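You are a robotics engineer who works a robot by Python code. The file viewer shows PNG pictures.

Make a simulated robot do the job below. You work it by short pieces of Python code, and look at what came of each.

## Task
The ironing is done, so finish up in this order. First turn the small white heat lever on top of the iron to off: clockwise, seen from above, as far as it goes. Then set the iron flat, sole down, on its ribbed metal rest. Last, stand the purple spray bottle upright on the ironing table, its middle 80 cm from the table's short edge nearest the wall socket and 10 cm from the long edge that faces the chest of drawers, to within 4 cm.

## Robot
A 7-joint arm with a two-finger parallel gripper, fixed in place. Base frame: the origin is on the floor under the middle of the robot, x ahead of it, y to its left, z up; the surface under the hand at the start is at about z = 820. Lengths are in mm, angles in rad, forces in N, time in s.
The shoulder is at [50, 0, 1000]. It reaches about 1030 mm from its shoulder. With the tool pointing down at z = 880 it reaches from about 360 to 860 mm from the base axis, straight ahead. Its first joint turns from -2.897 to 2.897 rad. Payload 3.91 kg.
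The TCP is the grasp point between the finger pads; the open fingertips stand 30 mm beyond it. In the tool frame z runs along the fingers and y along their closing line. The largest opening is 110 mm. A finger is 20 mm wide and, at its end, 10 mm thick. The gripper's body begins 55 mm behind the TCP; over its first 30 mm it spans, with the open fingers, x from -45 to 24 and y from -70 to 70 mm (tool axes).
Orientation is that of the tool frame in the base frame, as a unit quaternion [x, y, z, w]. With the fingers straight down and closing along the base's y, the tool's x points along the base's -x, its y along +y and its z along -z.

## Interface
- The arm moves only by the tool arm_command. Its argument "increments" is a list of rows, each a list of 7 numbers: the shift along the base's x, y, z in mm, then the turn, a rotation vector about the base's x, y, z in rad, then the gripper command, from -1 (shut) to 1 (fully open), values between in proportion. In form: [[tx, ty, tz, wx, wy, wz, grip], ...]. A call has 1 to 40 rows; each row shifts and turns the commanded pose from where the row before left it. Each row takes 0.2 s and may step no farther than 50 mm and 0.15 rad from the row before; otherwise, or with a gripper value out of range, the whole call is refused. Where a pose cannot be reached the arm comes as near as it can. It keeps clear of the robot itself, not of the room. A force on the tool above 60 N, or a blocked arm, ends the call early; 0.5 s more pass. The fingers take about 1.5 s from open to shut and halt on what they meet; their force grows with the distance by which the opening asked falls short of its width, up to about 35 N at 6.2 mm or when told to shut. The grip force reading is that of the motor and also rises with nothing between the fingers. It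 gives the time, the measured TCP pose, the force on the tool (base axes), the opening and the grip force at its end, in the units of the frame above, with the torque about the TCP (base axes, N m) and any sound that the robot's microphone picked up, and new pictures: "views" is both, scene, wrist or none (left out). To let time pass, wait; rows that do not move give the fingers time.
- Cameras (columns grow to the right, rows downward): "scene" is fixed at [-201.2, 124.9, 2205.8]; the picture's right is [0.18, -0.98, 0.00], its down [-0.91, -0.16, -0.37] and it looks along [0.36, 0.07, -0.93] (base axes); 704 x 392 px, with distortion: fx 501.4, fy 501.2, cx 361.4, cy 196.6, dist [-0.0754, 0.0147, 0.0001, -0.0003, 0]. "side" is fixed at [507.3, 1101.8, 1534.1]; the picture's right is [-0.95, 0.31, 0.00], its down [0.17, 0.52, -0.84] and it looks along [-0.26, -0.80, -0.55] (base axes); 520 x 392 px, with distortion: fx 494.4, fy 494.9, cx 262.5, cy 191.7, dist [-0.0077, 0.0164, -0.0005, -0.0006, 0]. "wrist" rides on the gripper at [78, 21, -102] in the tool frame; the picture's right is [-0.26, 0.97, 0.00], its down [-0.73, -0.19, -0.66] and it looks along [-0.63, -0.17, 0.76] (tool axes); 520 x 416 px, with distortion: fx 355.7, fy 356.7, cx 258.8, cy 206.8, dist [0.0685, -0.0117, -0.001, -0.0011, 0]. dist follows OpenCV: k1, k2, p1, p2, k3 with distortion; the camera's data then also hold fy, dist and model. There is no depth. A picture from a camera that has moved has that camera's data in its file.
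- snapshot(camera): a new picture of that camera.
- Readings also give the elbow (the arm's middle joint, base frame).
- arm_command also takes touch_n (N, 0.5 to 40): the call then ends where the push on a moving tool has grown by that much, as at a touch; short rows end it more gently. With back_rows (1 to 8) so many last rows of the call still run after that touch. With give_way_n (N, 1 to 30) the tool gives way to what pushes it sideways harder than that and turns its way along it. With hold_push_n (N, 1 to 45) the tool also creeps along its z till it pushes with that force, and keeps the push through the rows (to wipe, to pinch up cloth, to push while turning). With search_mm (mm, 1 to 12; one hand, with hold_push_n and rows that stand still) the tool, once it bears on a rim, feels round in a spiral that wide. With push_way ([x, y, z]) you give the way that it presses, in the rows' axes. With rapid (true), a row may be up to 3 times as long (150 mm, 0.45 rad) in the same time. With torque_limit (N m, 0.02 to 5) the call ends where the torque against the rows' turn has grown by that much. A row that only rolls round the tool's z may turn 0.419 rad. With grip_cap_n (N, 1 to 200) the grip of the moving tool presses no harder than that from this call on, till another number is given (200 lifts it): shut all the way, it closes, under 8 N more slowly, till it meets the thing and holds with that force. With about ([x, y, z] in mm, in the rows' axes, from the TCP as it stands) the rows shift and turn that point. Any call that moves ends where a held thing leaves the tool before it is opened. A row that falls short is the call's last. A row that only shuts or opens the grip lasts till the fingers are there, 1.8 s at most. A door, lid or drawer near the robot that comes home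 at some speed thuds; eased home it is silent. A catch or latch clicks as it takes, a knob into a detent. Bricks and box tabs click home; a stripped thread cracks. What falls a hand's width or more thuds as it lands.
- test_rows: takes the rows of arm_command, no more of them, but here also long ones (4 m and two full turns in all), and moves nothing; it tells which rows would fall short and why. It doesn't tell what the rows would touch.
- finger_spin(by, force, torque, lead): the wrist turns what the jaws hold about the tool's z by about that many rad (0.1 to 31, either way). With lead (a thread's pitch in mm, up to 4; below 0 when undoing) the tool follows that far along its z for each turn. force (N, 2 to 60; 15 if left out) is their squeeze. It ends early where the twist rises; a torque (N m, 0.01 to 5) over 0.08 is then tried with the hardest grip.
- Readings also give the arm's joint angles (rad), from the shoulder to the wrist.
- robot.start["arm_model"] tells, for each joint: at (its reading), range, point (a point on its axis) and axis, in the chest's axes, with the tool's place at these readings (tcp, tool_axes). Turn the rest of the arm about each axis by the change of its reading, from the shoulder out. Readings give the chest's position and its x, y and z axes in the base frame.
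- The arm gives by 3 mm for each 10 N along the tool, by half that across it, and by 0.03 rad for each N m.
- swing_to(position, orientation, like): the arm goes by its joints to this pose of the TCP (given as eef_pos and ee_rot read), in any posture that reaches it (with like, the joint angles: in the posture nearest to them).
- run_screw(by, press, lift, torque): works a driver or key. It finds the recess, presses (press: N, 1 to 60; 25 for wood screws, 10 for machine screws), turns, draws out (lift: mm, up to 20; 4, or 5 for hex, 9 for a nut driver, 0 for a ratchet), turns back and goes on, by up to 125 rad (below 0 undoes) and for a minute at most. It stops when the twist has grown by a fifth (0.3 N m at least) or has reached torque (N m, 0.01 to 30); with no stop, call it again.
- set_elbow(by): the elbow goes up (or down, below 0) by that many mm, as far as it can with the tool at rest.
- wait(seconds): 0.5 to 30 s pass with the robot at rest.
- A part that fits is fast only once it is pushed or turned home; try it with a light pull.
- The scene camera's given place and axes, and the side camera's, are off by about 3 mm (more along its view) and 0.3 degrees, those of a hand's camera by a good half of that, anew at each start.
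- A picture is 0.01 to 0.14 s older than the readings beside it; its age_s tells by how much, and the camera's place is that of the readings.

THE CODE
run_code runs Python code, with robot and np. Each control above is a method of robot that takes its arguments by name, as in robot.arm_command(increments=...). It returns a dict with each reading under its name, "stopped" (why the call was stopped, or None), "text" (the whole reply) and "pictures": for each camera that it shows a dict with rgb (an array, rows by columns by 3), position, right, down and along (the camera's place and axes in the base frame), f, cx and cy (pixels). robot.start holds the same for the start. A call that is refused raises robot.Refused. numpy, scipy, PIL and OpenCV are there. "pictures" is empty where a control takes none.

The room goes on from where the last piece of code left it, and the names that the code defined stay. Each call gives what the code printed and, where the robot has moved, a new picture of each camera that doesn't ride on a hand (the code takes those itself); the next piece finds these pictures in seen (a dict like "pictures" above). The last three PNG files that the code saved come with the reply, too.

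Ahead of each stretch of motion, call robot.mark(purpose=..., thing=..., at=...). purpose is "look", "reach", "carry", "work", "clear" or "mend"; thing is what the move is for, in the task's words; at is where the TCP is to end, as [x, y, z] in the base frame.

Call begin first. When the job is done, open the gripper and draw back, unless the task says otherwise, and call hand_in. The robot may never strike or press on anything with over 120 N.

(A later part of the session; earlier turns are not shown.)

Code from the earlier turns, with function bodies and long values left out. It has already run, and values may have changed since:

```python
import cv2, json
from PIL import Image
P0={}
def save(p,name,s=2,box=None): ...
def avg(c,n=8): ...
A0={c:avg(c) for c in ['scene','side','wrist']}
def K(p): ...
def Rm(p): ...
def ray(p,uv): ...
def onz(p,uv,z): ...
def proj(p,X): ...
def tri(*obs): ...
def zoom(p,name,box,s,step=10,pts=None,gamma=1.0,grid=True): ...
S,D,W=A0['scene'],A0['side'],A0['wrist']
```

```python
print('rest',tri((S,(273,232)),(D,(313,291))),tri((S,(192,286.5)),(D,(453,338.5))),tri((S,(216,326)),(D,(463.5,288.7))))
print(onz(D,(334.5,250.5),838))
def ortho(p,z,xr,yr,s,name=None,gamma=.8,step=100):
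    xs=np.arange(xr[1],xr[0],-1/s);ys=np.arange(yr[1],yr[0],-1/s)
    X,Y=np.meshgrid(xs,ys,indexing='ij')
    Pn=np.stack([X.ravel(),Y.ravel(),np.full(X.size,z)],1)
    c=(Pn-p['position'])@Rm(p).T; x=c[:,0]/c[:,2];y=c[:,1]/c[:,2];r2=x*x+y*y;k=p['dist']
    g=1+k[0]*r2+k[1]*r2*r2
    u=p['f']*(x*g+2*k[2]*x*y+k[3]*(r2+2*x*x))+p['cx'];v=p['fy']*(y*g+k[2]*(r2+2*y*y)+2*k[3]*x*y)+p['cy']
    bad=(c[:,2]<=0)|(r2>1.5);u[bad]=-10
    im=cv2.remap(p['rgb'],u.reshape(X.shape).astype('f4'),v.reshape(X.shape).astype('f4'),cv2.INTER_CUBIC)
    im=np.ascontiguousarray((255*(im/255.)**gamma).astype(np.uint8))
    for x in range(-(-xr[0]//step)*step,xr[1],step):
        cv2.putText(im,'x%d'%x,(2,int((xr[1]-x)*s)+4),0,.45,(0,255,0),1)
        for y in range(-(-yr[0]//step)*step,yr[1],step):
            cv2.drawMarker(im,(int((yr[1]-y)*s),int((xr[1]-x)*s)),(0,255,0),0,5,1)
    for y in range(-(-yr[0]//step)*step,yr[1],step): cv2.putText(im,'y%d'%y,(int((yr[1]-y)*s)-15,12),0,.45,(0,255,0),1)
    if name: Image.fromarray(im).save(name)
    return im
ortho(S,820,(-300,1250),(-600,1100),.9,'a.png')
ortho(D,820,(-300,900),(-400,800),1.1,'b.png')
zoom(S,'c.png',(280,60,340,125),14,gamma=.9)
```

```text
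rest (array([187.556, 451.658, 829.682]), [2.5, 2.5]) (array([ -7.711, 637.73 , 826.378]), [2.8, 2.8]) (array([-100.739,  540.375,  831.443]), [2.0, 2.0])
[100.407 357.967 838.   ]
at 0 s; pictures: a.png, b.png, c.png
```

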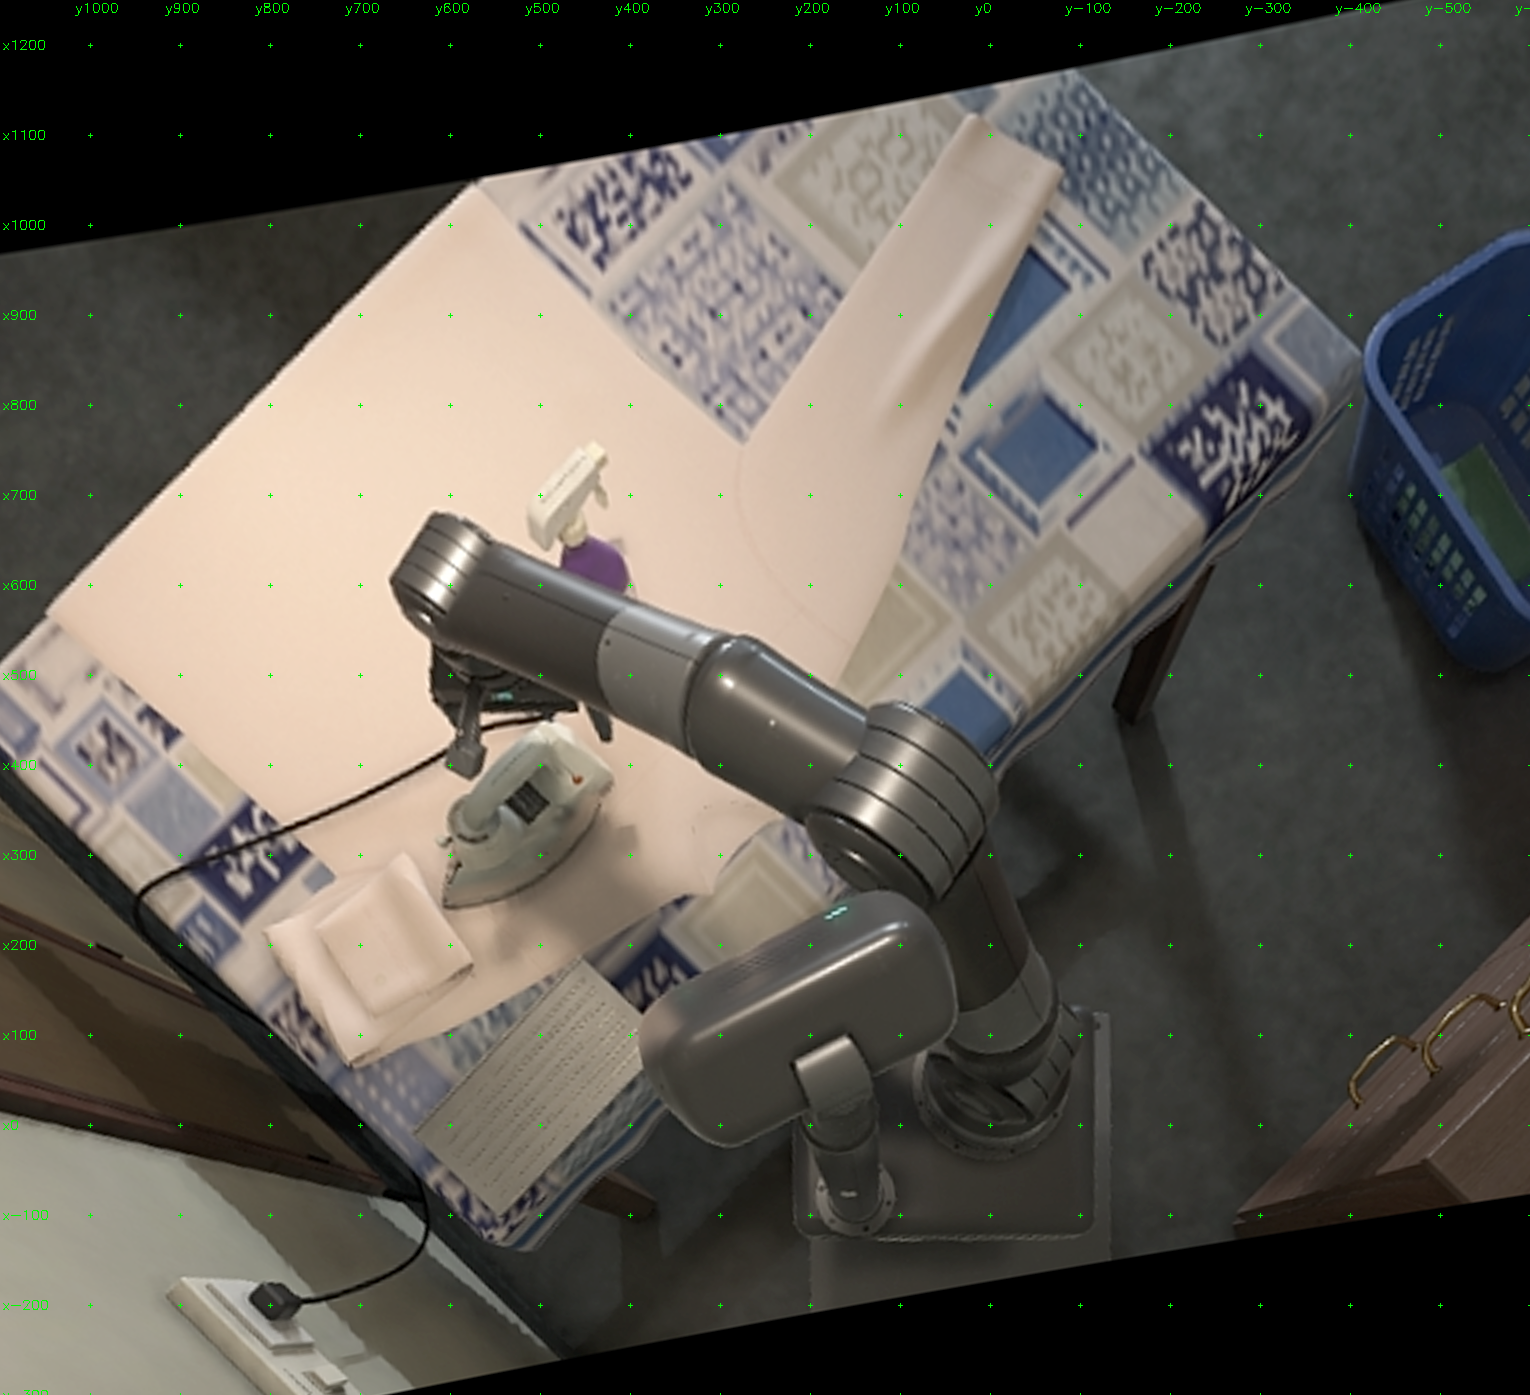

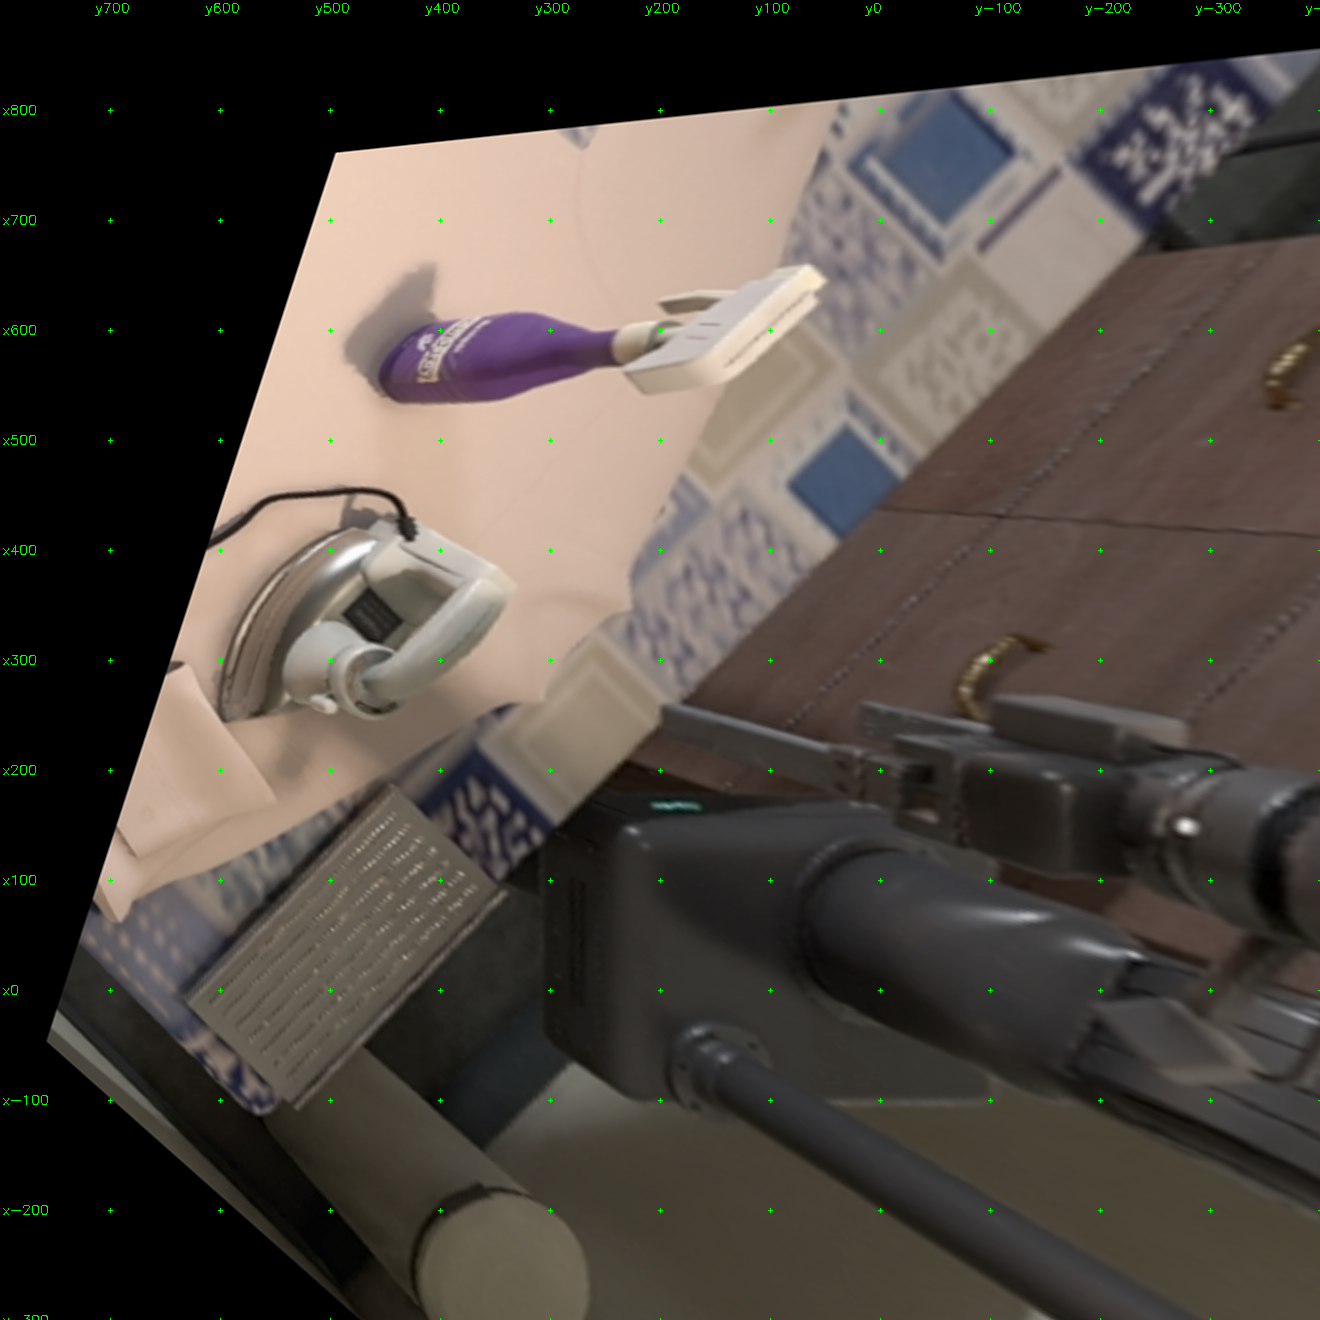

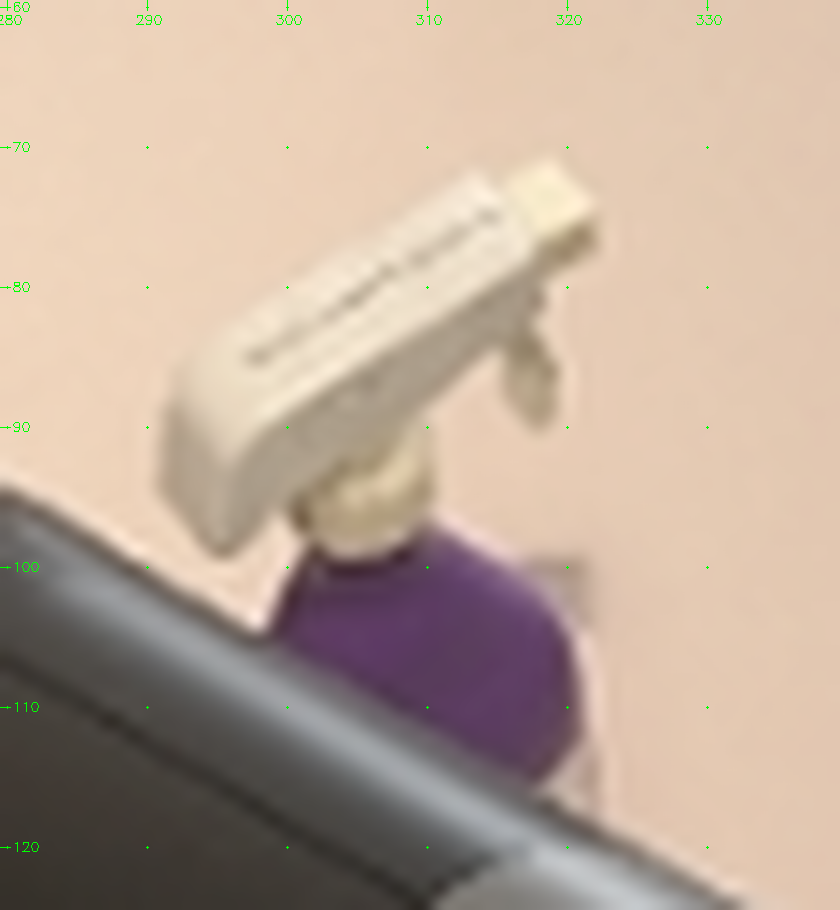

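```python
from scipy.spatial.transform import Rotation as Ro
cur=dict(robot.start)
def Rtool(yaw):
    a=np.radians(yaw); x=np.array([np.cos(a),np.sin(a),0]); z=np.array([0,0,-1.]); return Ro.from_matrix(np.stack([x,np.cross(z,x),z],1))
def yaw_of(q):
    x=Ro.from_quat(q).as_matrix()[:,0]; return np.degrees(np.arctan2(x[1],x[0]))
def g_of(mm): return float(np.clip(mm/55.-1,-1,1))
def rows_from(poses,p0=None,R0=None):
    p=np.array(cur['eef_pos'],float) if p0 is None else np.array(p0,float); R=Ro.from_quat(cur['ee_rot']) if R0 is None else R0
    rows=[]
    for q,Q,g in poses:
        rows.append([*map(float,np.array(q)-p),*map(float,(Q*R.inv()).as_rotvec()),float(g)]); p=np.array(q,float);R=Q
    return rows
def ease(n):
    t=np.arange(1,n+1)/n; return 0.5-0.5*np.cos(np.pi*t)
def line(p1,R1,g,n,g0=None):
    p=np.array(cur['eef_pos'],float);R=Ro.from_quat(cur['ee_rot']);w=(R1*R.inv()).as_rotvec()
    return [(p+(np.array(p1)-p)*s,Ro.from_rotvec(w*s)*R,g if g0 is None else g0+(g-g0)*s) for s in ease(n)]
def run(rows,**k):
    global cur
    r=robot.arm_command(increments=rows,**k); cur=r; print(r['text']); print('yaw',round(yaw_of(r['ee_rot']),2)); return r
def u(a): return np.array([np.cos(np.radians(a)),np.sin(np.radians(a)),0])
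C=np.array([306,545,0.])
poses=[(C+44*u(121)+[0,0,990],Rtool(121),0)]+[(C+44*u(a)+[0,0,930],Rtool(a),0) for a in range(121,40,-10)]
print(robot.test_rows(increments=rows_from(poses))['text'])
a=ortho(S,912,(240,440),(430,630),4,step=20);b=ortho(D,912,(240,440),(430,630),4,step=20)
Image.fromarray(np.hstack([a,b])).save('a.png')
```

```text
every row is in reach
at 0 s; pictures: scene, side, a.png
```

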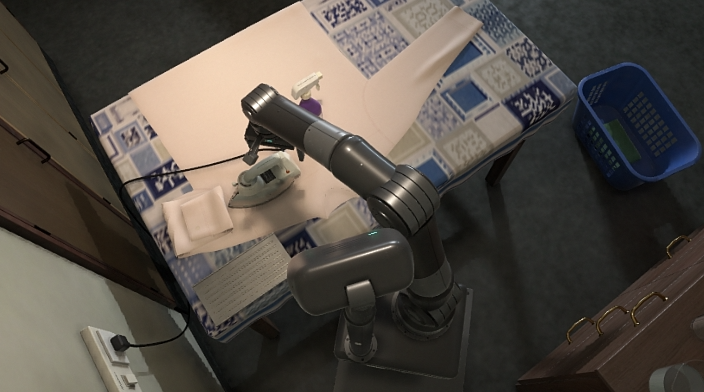

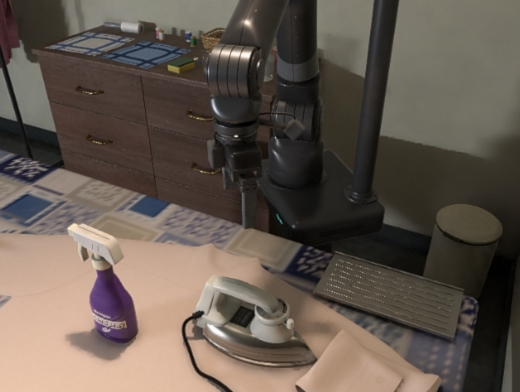

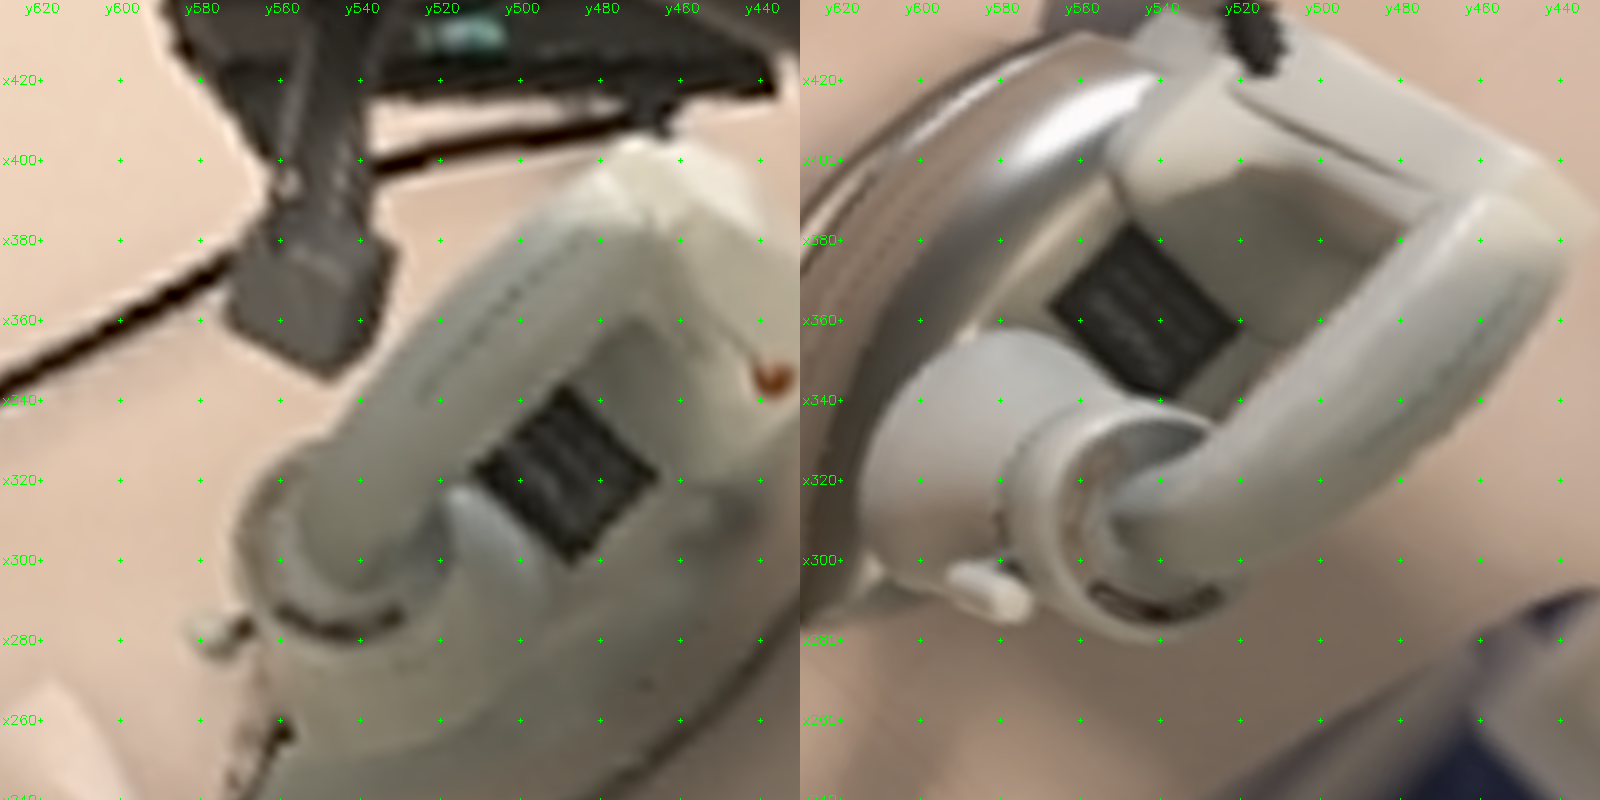

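```python
C=np.array([308,542,0.])
tgt=C+45*u(122)+[0,0,975]
robot.mark(purpose='reach',thing='small white heat lever on the iron',at=[float(tgt[0]),float(tgt[1]),930.])
run(rows_from(line(tgt,Rtool(124),g_of(34),12)))
A1={c:avg(c) for c in ['scene','side','wrist']}
zoom(A1['wrist'],'a.png',(0,0,520,416),3,step=50,gamma=.8)
zoom(A1['side'],'b.png',(220,230,340,370),8,gamma=.8)
```

```text
time_s: 2.9
eef_pos: [284.5, 579.3, 972.4]
ee_rot: [0.472, 0.882, -0.002, -0.001]
ft_force: [-0.1, 0.3, -0.1]
wrist_torque: [0.01, 0.0, -0.01]
finger_gap: 34.0
gripper_force: 0.0
joint angles: [-1.267, 0.56, -0.115, 1.513, 0.07, 1.079, 2.117]
elbow: [132.4, 241.6, 1334.5]
joints allow a turn about the tool's z of: [1.396, -5.934]
chest position: [0.2, 1.0, 1000.3]
chest axes: [[1.0, 0.0, 0.0], [0.0, 1.0, -0.0001], [0.0, 0.0001, 1.0]]
yaw 123.69
at 3 s; pictures: scene, side, a.png, b.png
```

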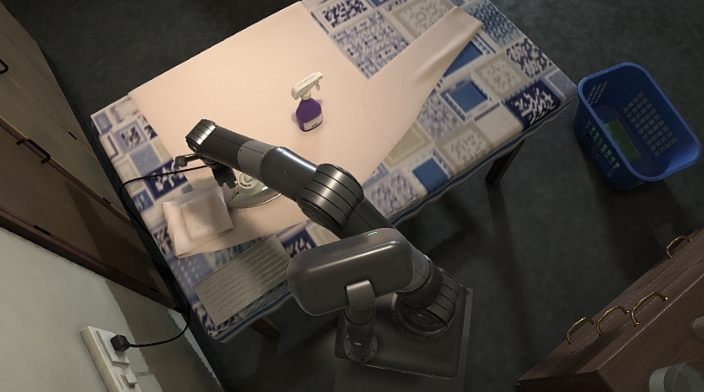

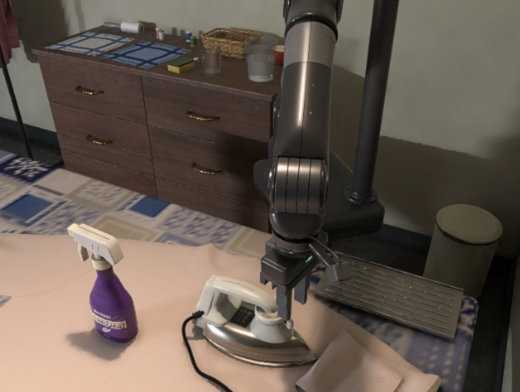

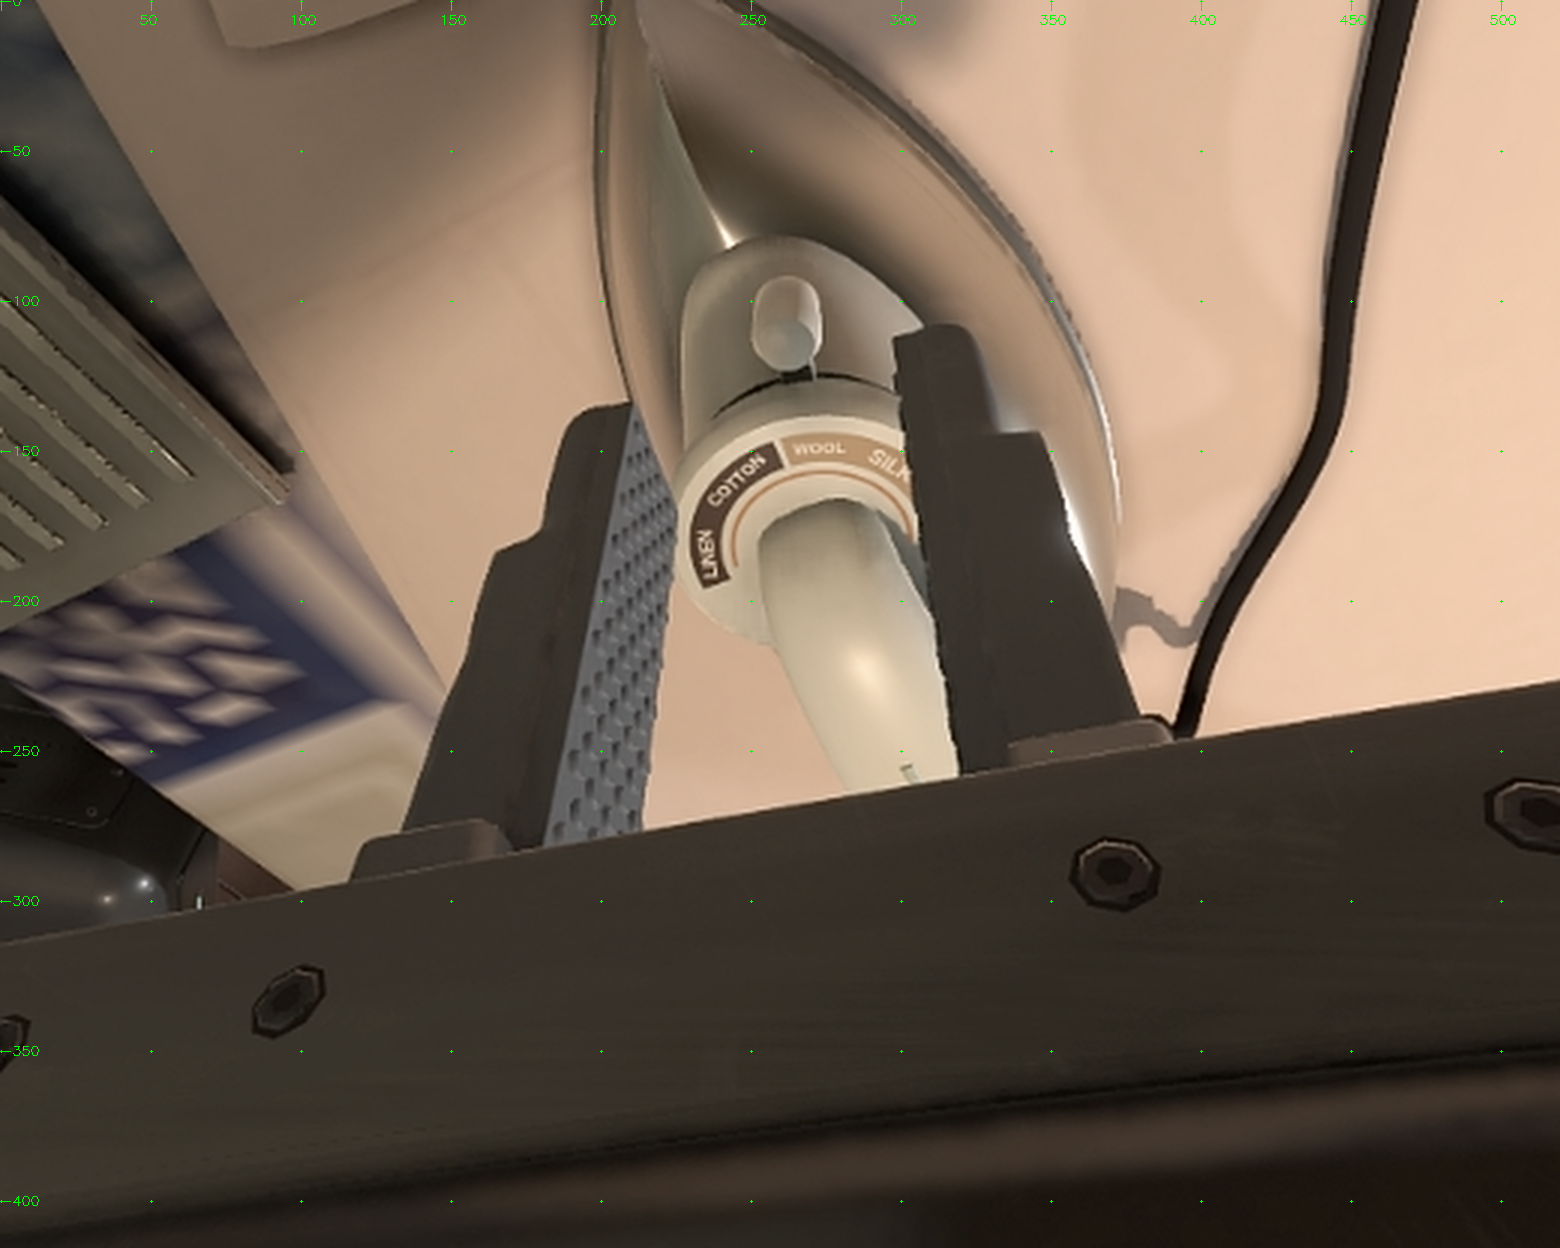

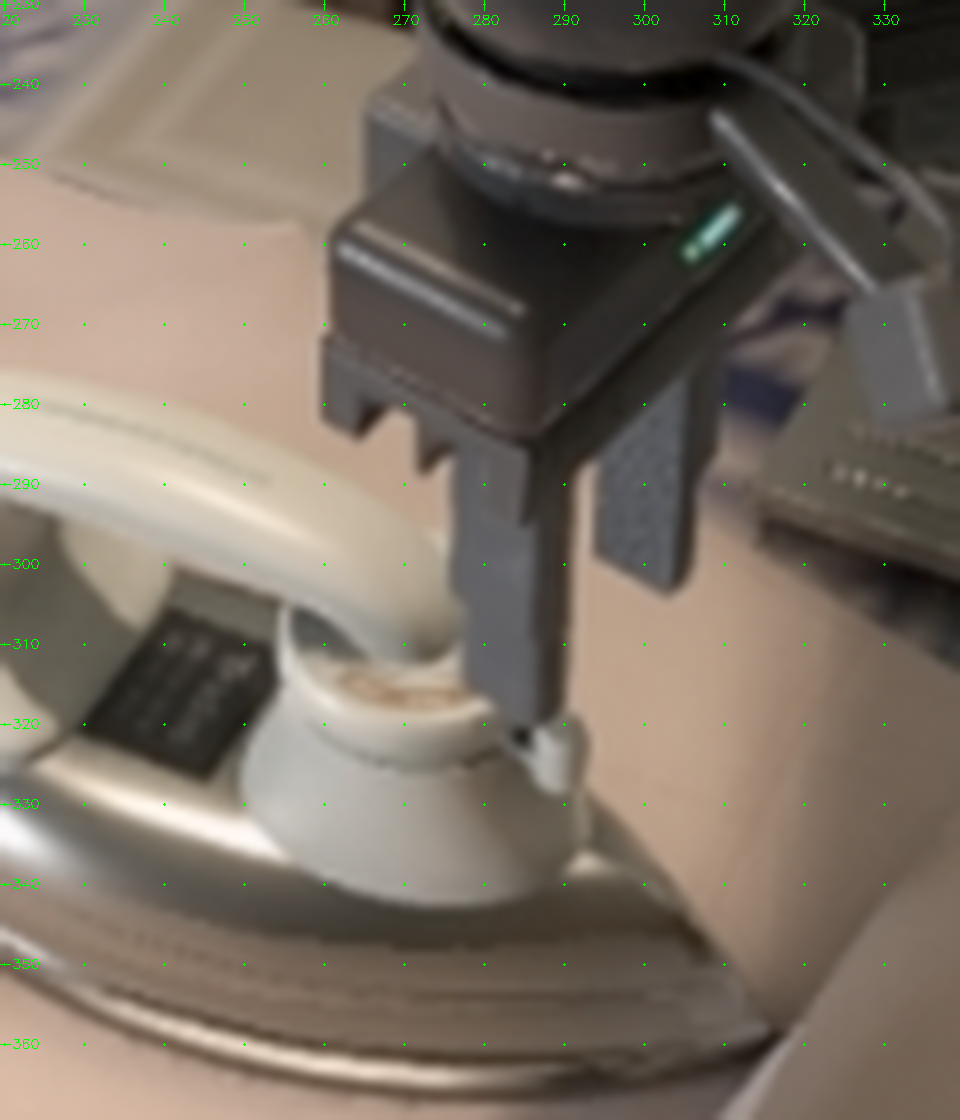

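```python
def tool2base(r,pts):
    return np.array(r['eef_pos'])+Ro.from_quat(r['ee_rot']).apply(np.array(pts,float))
r1=cur
tips=tool2base(r1,[[x,y,30] for x in(-10,10) for y in(-27,-17,17,27)])
W1=A1['wrist'];D1=A1['side'];S1=A1['scene']
zoom(W1,'a.png',(180,70,340,270),6,pts=tips,gamma=.7)
zoom(D1,'b.png',(250,270,320,340),14,pts=tips,gamma=.7)
print(tri((W1,(262,114.3)),(D,(290,320.5))),tri((W1,(262,114.3)),(S,(233.3,183))),tri((W1,(262,114.3)),(D,(290,320.5)),(S,(233.3,183))))
print('groove front',tri((W1,(301.5,255)),(W,(1174/3-.33,38/3-.33))),tri((W1,(301.5,255)),(W,(1174/3-.33,38/3-.33)),(D1,(253.5,289.7)),(S,(256.7,167.7))))
print('arc ends',tri((W1,(258.5,151.5)),(S,(239.8,182.5)),(D,(283.5,312))),tri((W1,(238.3,194.3)),(S,(250.5,184.7)),(D,(277.5,299))))
print('rest corner',tri((W1,(95,167)),(S,(273,232)),(D,(313,291))))
_=ortho(W1,912,(260,360),(500,600),9,'c.png',step=10)
```

```text
(array([288.132, 577.074, 910.062]), [1.2, 1.2]) (array([285.498, 579.12 , 910.643]), [1.9, 1.9]) (array([286.695, 578.225, 910.515]), [0.7, 2.8, 3.3])
groove front (array([329.885, 517.962, 939.86 ]), [2.1, 2.1]) (array([330.984, 517.295, 938.373]), [1.8, 2.8, 2.3, 1.1])
arc ends (array([291.076, 559.327, 913.085]), [1.0, 3.9, 2.9]) (array([289.949, 527.587, 912.638]), [0.6, 3.9, 3.4])
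rest corner (array([187.153, 451.475, 830.414]), [0.9, 2.3, 2.8])
at 3 s; pictures: a.png, b.png, c.png
```

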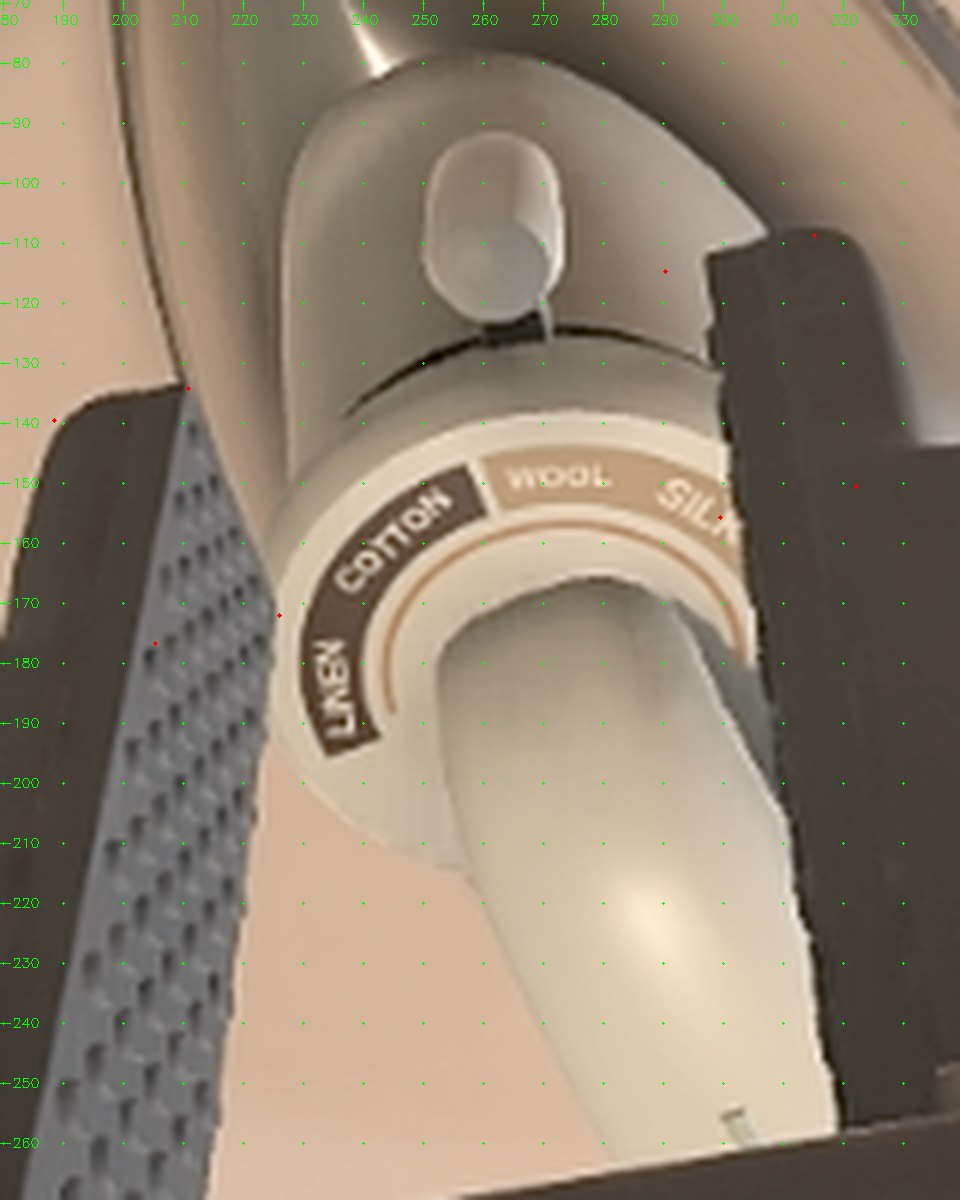

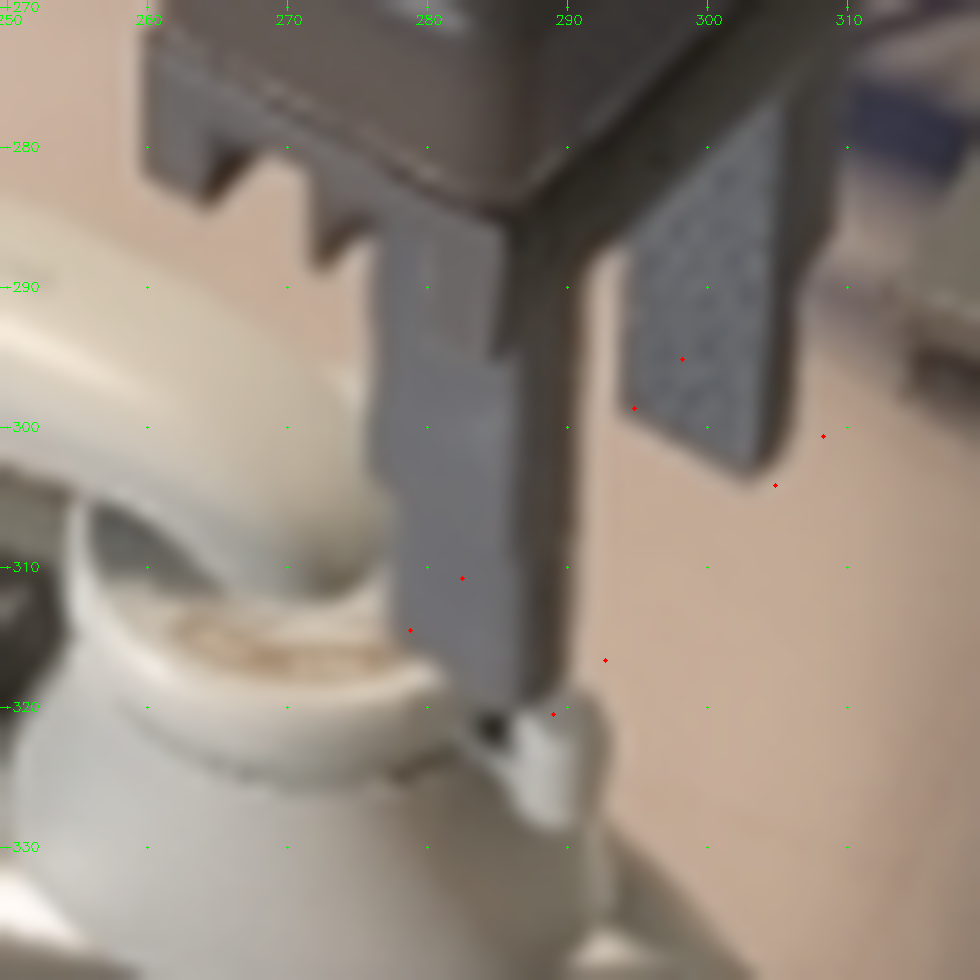

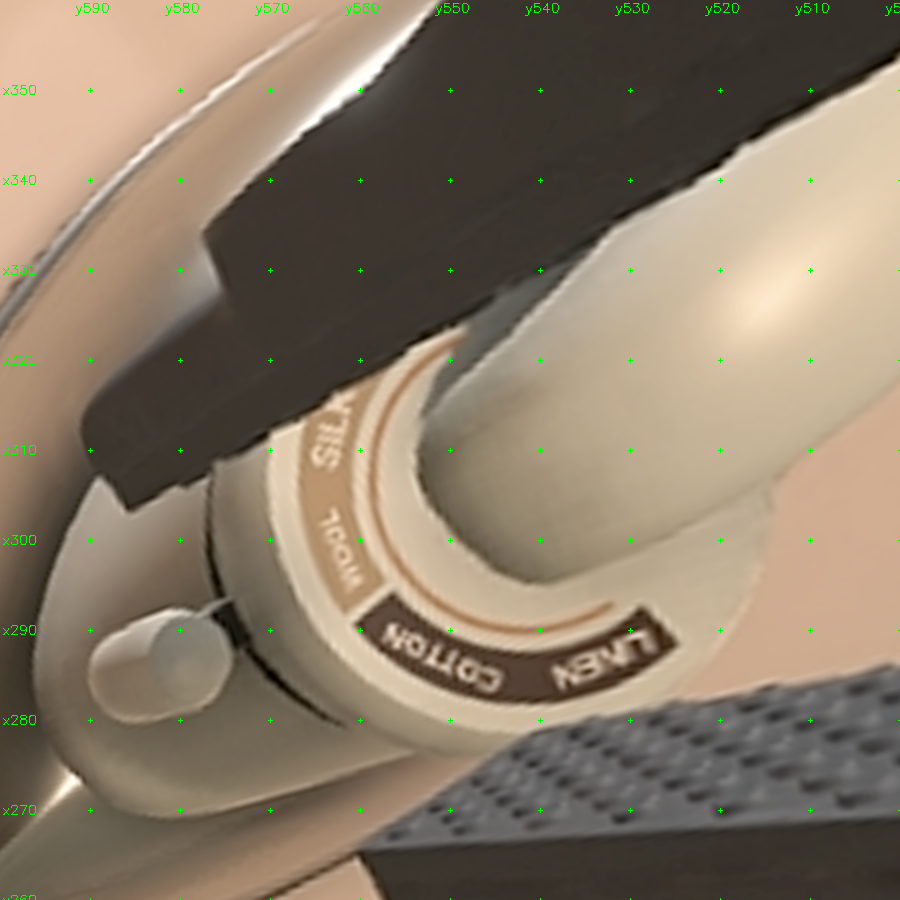

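```python
from scipy.optimize import least_squares
def corr(p,d):
    q=dict(p);M=Rm(p); q['position']=np.array(p['position'])+M.T@d[:3]
    M2=Ro.from_rotvec(d[3:]).as_matrix()@M; q['right'],q['down'],q['along']=M2; return q
f3=lambda a,b:(a/3-.33,b/3-.33)
feat=[
 [('w',W1,(262,114.3)),('d',D,(290,320.5)),('s',S,(233.3,183))],
 [('w',W1,(301.5,255)),('w',W,f3(1174,38)),('d',D1,(253.5,289.7)),('s',S,(256.7,167.7))],
 [('w',W1,(259.3,151)),('s',S,(239.8,182.5)),('d',D,(283.5,312))],
 [('w',W1,(238.3,194.3)),('s',S,(250.5,184.7)),('d',D,(277.5,299))],
 [('w',W1,(95,167)),('s',S,(273,232)),('d',D,(313,291))],
 [('s',S,(275.3,177.2)),('d',D,(240,305.3)),('w',W,f3(943,63))],
 [('s',S,(274,157.7)),('d',D,(222.5,279.5)),('w',W,f3(989,287))],
 [('s',S,(287.3,171.3)),('w',W,f3(844,184))],
 [('s',S,(228,206)),('d',D,(316.7,360))],
 [('s',S,(192,286.5)),('d',D,(453,337.8))],
 [('s',S,(216,326)),('d',D,(463.5,288.7))],
 [('s',S,(297,85.3)),('d',D,(109,239))],
 [('s',S,(315.3,74.5)),('d',D,(77.7,225.7))],
]
r0=robot.start
fin=[('w',W,r0,1,-1,f3(378,461)),('w',W,r0,-1,-1,f3(440,565)),('w',W,r0,1,1,f3(1198,262)),('w',W,r0,-1,1,f3(1198,397)),
 ('w',W1,r1,1,-1,(210.5,133.5)),('w',W1,r1,-1,-1,(225.3,170.5)),('w',W1,r1,1,1,(297,112)),
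 ('d',D1,r1,-1,-1,(293.8,298.7)),('d',D1,r1,1,-1,(303,304.2))]
def bundle():
    X0=np.array([tri(*[(p,uv) for _,p,uv in f])[0] for f in feat])
    def res(v):
        d={'w':v[:6],'d':v[6:12],'s':v[12:18]};hw,go,dz=v[18:21];X=v[21:].reshape(-1,3);o=[]
        for f,x in zip(feat,X):
            for k,p,uv in f: o+=list((proj(corr(p,d[k]),x)[0]-uv)/(.8 if k=='w' else .5))
        for k,p,r,sx,sy,uv in fin:
            x=tool2base(r,[sx*(10+hw),sy*(r['finger_gap']/2+go),30+dz]); o+=list((proj(corr(p,d[k]),x)[0]-uv)/.6)
        for k,s in(('w',.6),('d',1),('s',1)): o+=list(d[k][:3]/(np.array([3,3,5])*s))+list(d[k][3:]/(.0052*s))
        o+=[hw/1,go/1.5,dz/1]
        return np.array(o)
    so=least_squares(res,np.r_[np.zeros(21),X0.ravel()],x_scale='jac');v=so.x
    print('rms',np.sqrt(np.mean(so.fun**2)));print(v[:18].reshape(3,6),v[18:21]);print(v[21:].reshape(-1,3))
    return {'wrist':v[:6],'side':v[6:12],'scene':v[12:18]},v[21:].reshape(-1,3)
CAL,XF=bundle()
W1c=corr(W1,CAL['wrist']);zd=XF[2:4,2].mean()
def fitc(P):
    P=np.array(P)[:,:2];s=np.linalg.lstsq(np.c_[2*P,np.ones(len(P))],(P**2).sum(1),rcond=None)[0];return s[:2],np.sqrt(s[2]+s[:2]@s[:2])
z6=lambda a,b:(180+a/6-.5,70+b/6-.5)
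for name,pp in [('thin',[(395,712),(386,660),(400,610),(450,560),(510,533),(575,524),(650,540),(710,585),(745,655)]),('outer',[(326,757),(304,690),(303,630),(340,550),(400,495),(472,461),(570,444),(650,451),(725,478)]),('rim',[(275,620),(310,530),(400,450),(480,420),(570,409),(650,418),(722,442),(300,790),(380,845)])]:
    print(name,fitc([onz(W1c,z6(*q),zd) for q in pp]))
```

```text
rms 1.3765947676742416
[[-0.79   0.528  3.211  0.003 -0.006 -0.003]
 [ 1.827 -0.61  -1.228 -0.001 -0.     0.   ]
 [-0.334 -0.667  3.722 -0.001 -0.001 -0.005]] [-0.581  0.697 -0.362]
[[ 287.727  578.017  913.737]
 [ 331.442  517.244  940.477]
 [ 292.502  559.597  916.33 ]
 [ 290.943  527.519  915.084]
 [ 189.495  452.16   833.18 ]
 [ 343.758  476.513  866.168]
 [ 374.136  474.82   937.581]
 [ 362.74   444.317  877.939]
 [ 245.044  603.779  828.074]
 [  -5.216  638.301  832.271]
 [ -98.029  542.156  836.2  ]
 [ 547.853  438.334 1042.935]
 [ 592.87   394.276 1047.526]]
thin (array([306.838, 542.696]), np.float64(16.501243490657494))
outer (array([307.317, 542.673]), np.float64(24.801691739428776))
rim (array([306.917, 542.645]), np.float64(27.888353592206425))
at 3 s; pictures: none, as the robot has not moved
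```

```python
C=np.array([307.0,542.7,0]);RK=40.2
def lever_pose(a,lag,gap=0.,z=932.):
    yw=a+lag; return C+RK*u(a)+4.5*u(yw)+(11.95-gap)*u(yw-90)+[0,0,z],Rtool(yw)
p,R=lever_pose(118.7,2,gap=4); print(p)
robot.mark(purpose='reach',thing='small white heat lever on the iron',at=[float(v) for v in p])
run(rows_from(line(p,R,g_of(34),7)),touch_n=4)
def look(n=4):
    return {c:corr(avg(c,n),CAL[c]) for c in ['scene','side','wrist']}
A2=look();r2=cur
zoom(A2['wrist'],'a.png',(120,60,400,300),5,step=20,gamma=.7,pts=[XF[0],XF[2],XF[3]])
zoom(A2['side'],'b.png',(220,250,340,380),8,gamma=.8)
```

```text
[292.233 585.889 932.   ]
time_s: 5.1
eef_pos: [292.3, 586.5, 935.1]
ee_rot: [0.493, 0.87, 0.0, 0.0]
ft_force: [-0.1, 0.6, 0.4]
wrist_torque: [-0.01, -0.03, 0.0]
finger_gap: 34.0
gripper_force: 0.0
joint angles: [-1.264, 0.616, -0.124, 1.52, 0.084, 1.007, 2.15]
elbow: [138.4, 264.8, 1320.9]
joints allow a turn about the tool's z of: [1.396, -5.934]
chest position: [0.3, 1.0, 1000.3]
chest axes: [[1.0, 0.0, -0.0001], [0.0, 1.0, -0.0001], [0.0001, 0.0001, 1.0]]
yaw 120.92
at 5 s; pictures: scene, side, a.png, b.png
```

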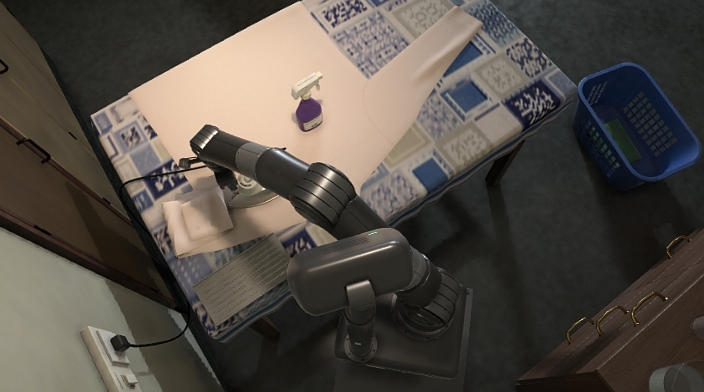

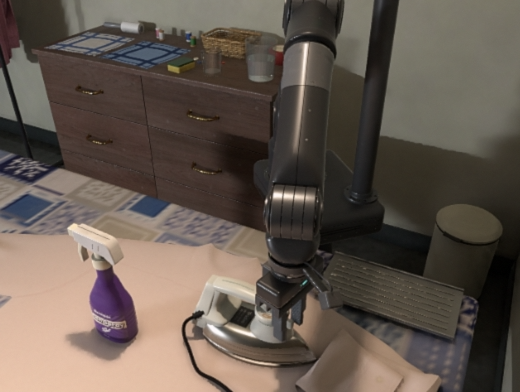

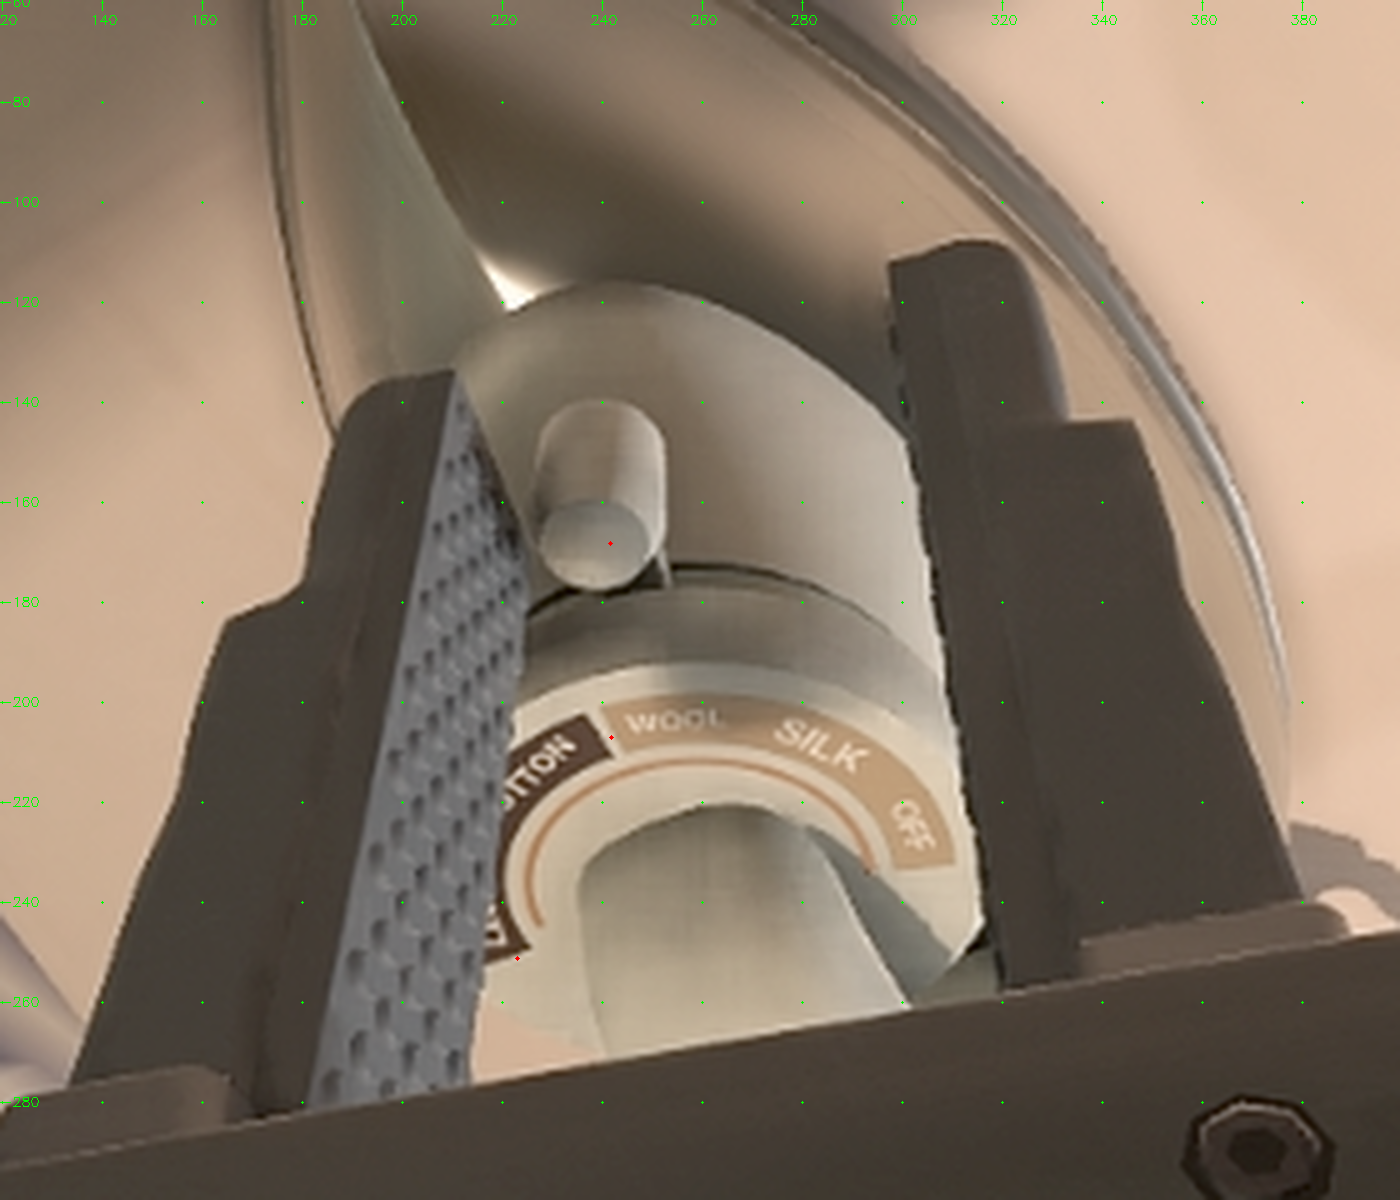

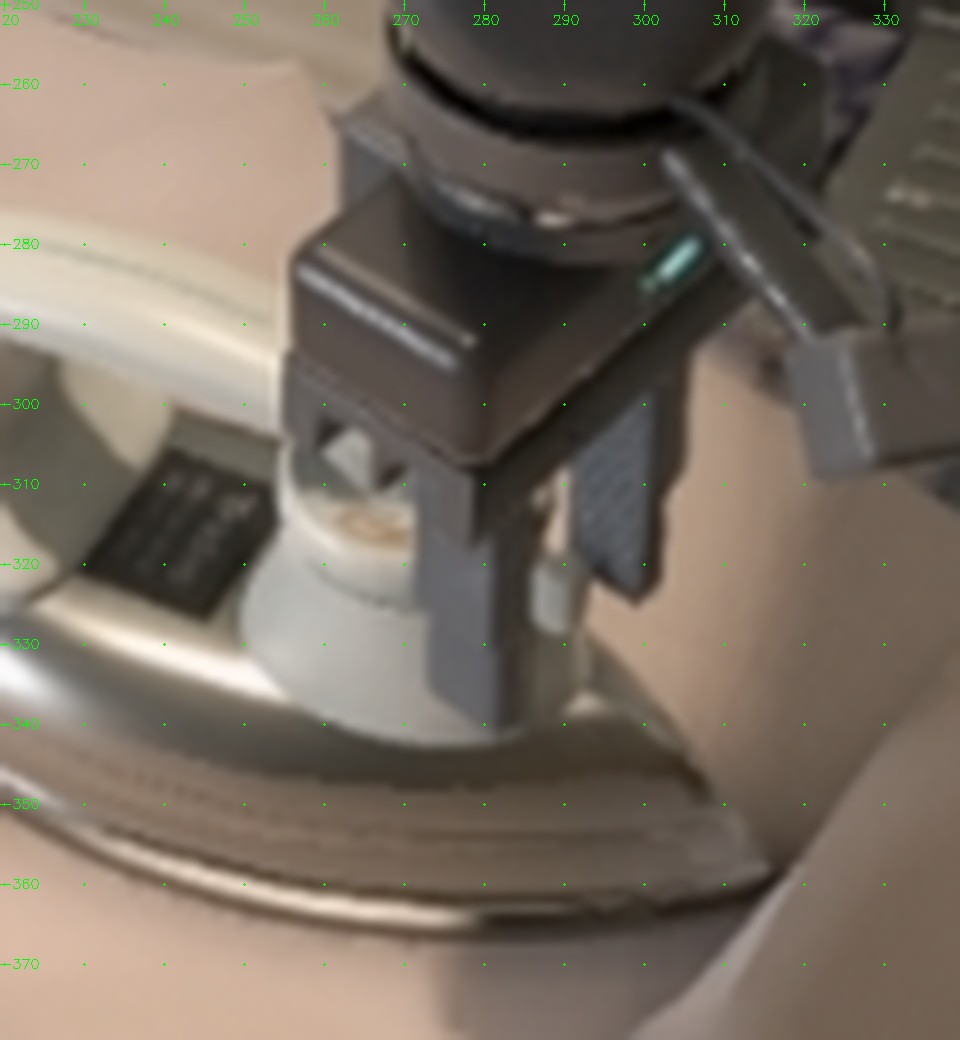

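```python
s=robot.snapshot(camera='wrist');print(s['text']);print(s.keys())
def camtool(r,p): return Ro.from_quat(r['ee_rot']).inv().apply(np.array(p['position'])-r['eef_pos'])
W2=avg('wrist',6);D2=avg('side',6)
print(camtool(r0,W),camtool(r1,W1),camtool(r2,W2))
for r,p in((r0,W),(r1,W1),(r2,W2)): print((Rm(p)@Ro.from_quat(r['ee_rot']).as_matrix()).round(4).tolist())
```

```text
taken
dict_keys(['stopped', 'text', 'taken', 'pictures'])
[  78.36    19.857 -101.1  ] [  78.005   21.872 -102.808] [  77.927   20.918 -102.4  ]
[[-0.2584, 0.966, 0.0018], [-0.7291, -0.1938, -0.6564], [-0.6338, -0.1709, 0.7544]]
[[-0.2581, 0.9661, -0.0005], [-0.7276, -0.1947, -0.6578], [-0.6357, -0.1694, 0.7531]]
[[-0.2582, 0.9661, -0.0014], [-0.7296, -0.1959, -0.6552], [-0.6333, -0.1681, 0.7555]]
at 5 s; pictures: none, as the robot has not moved
```

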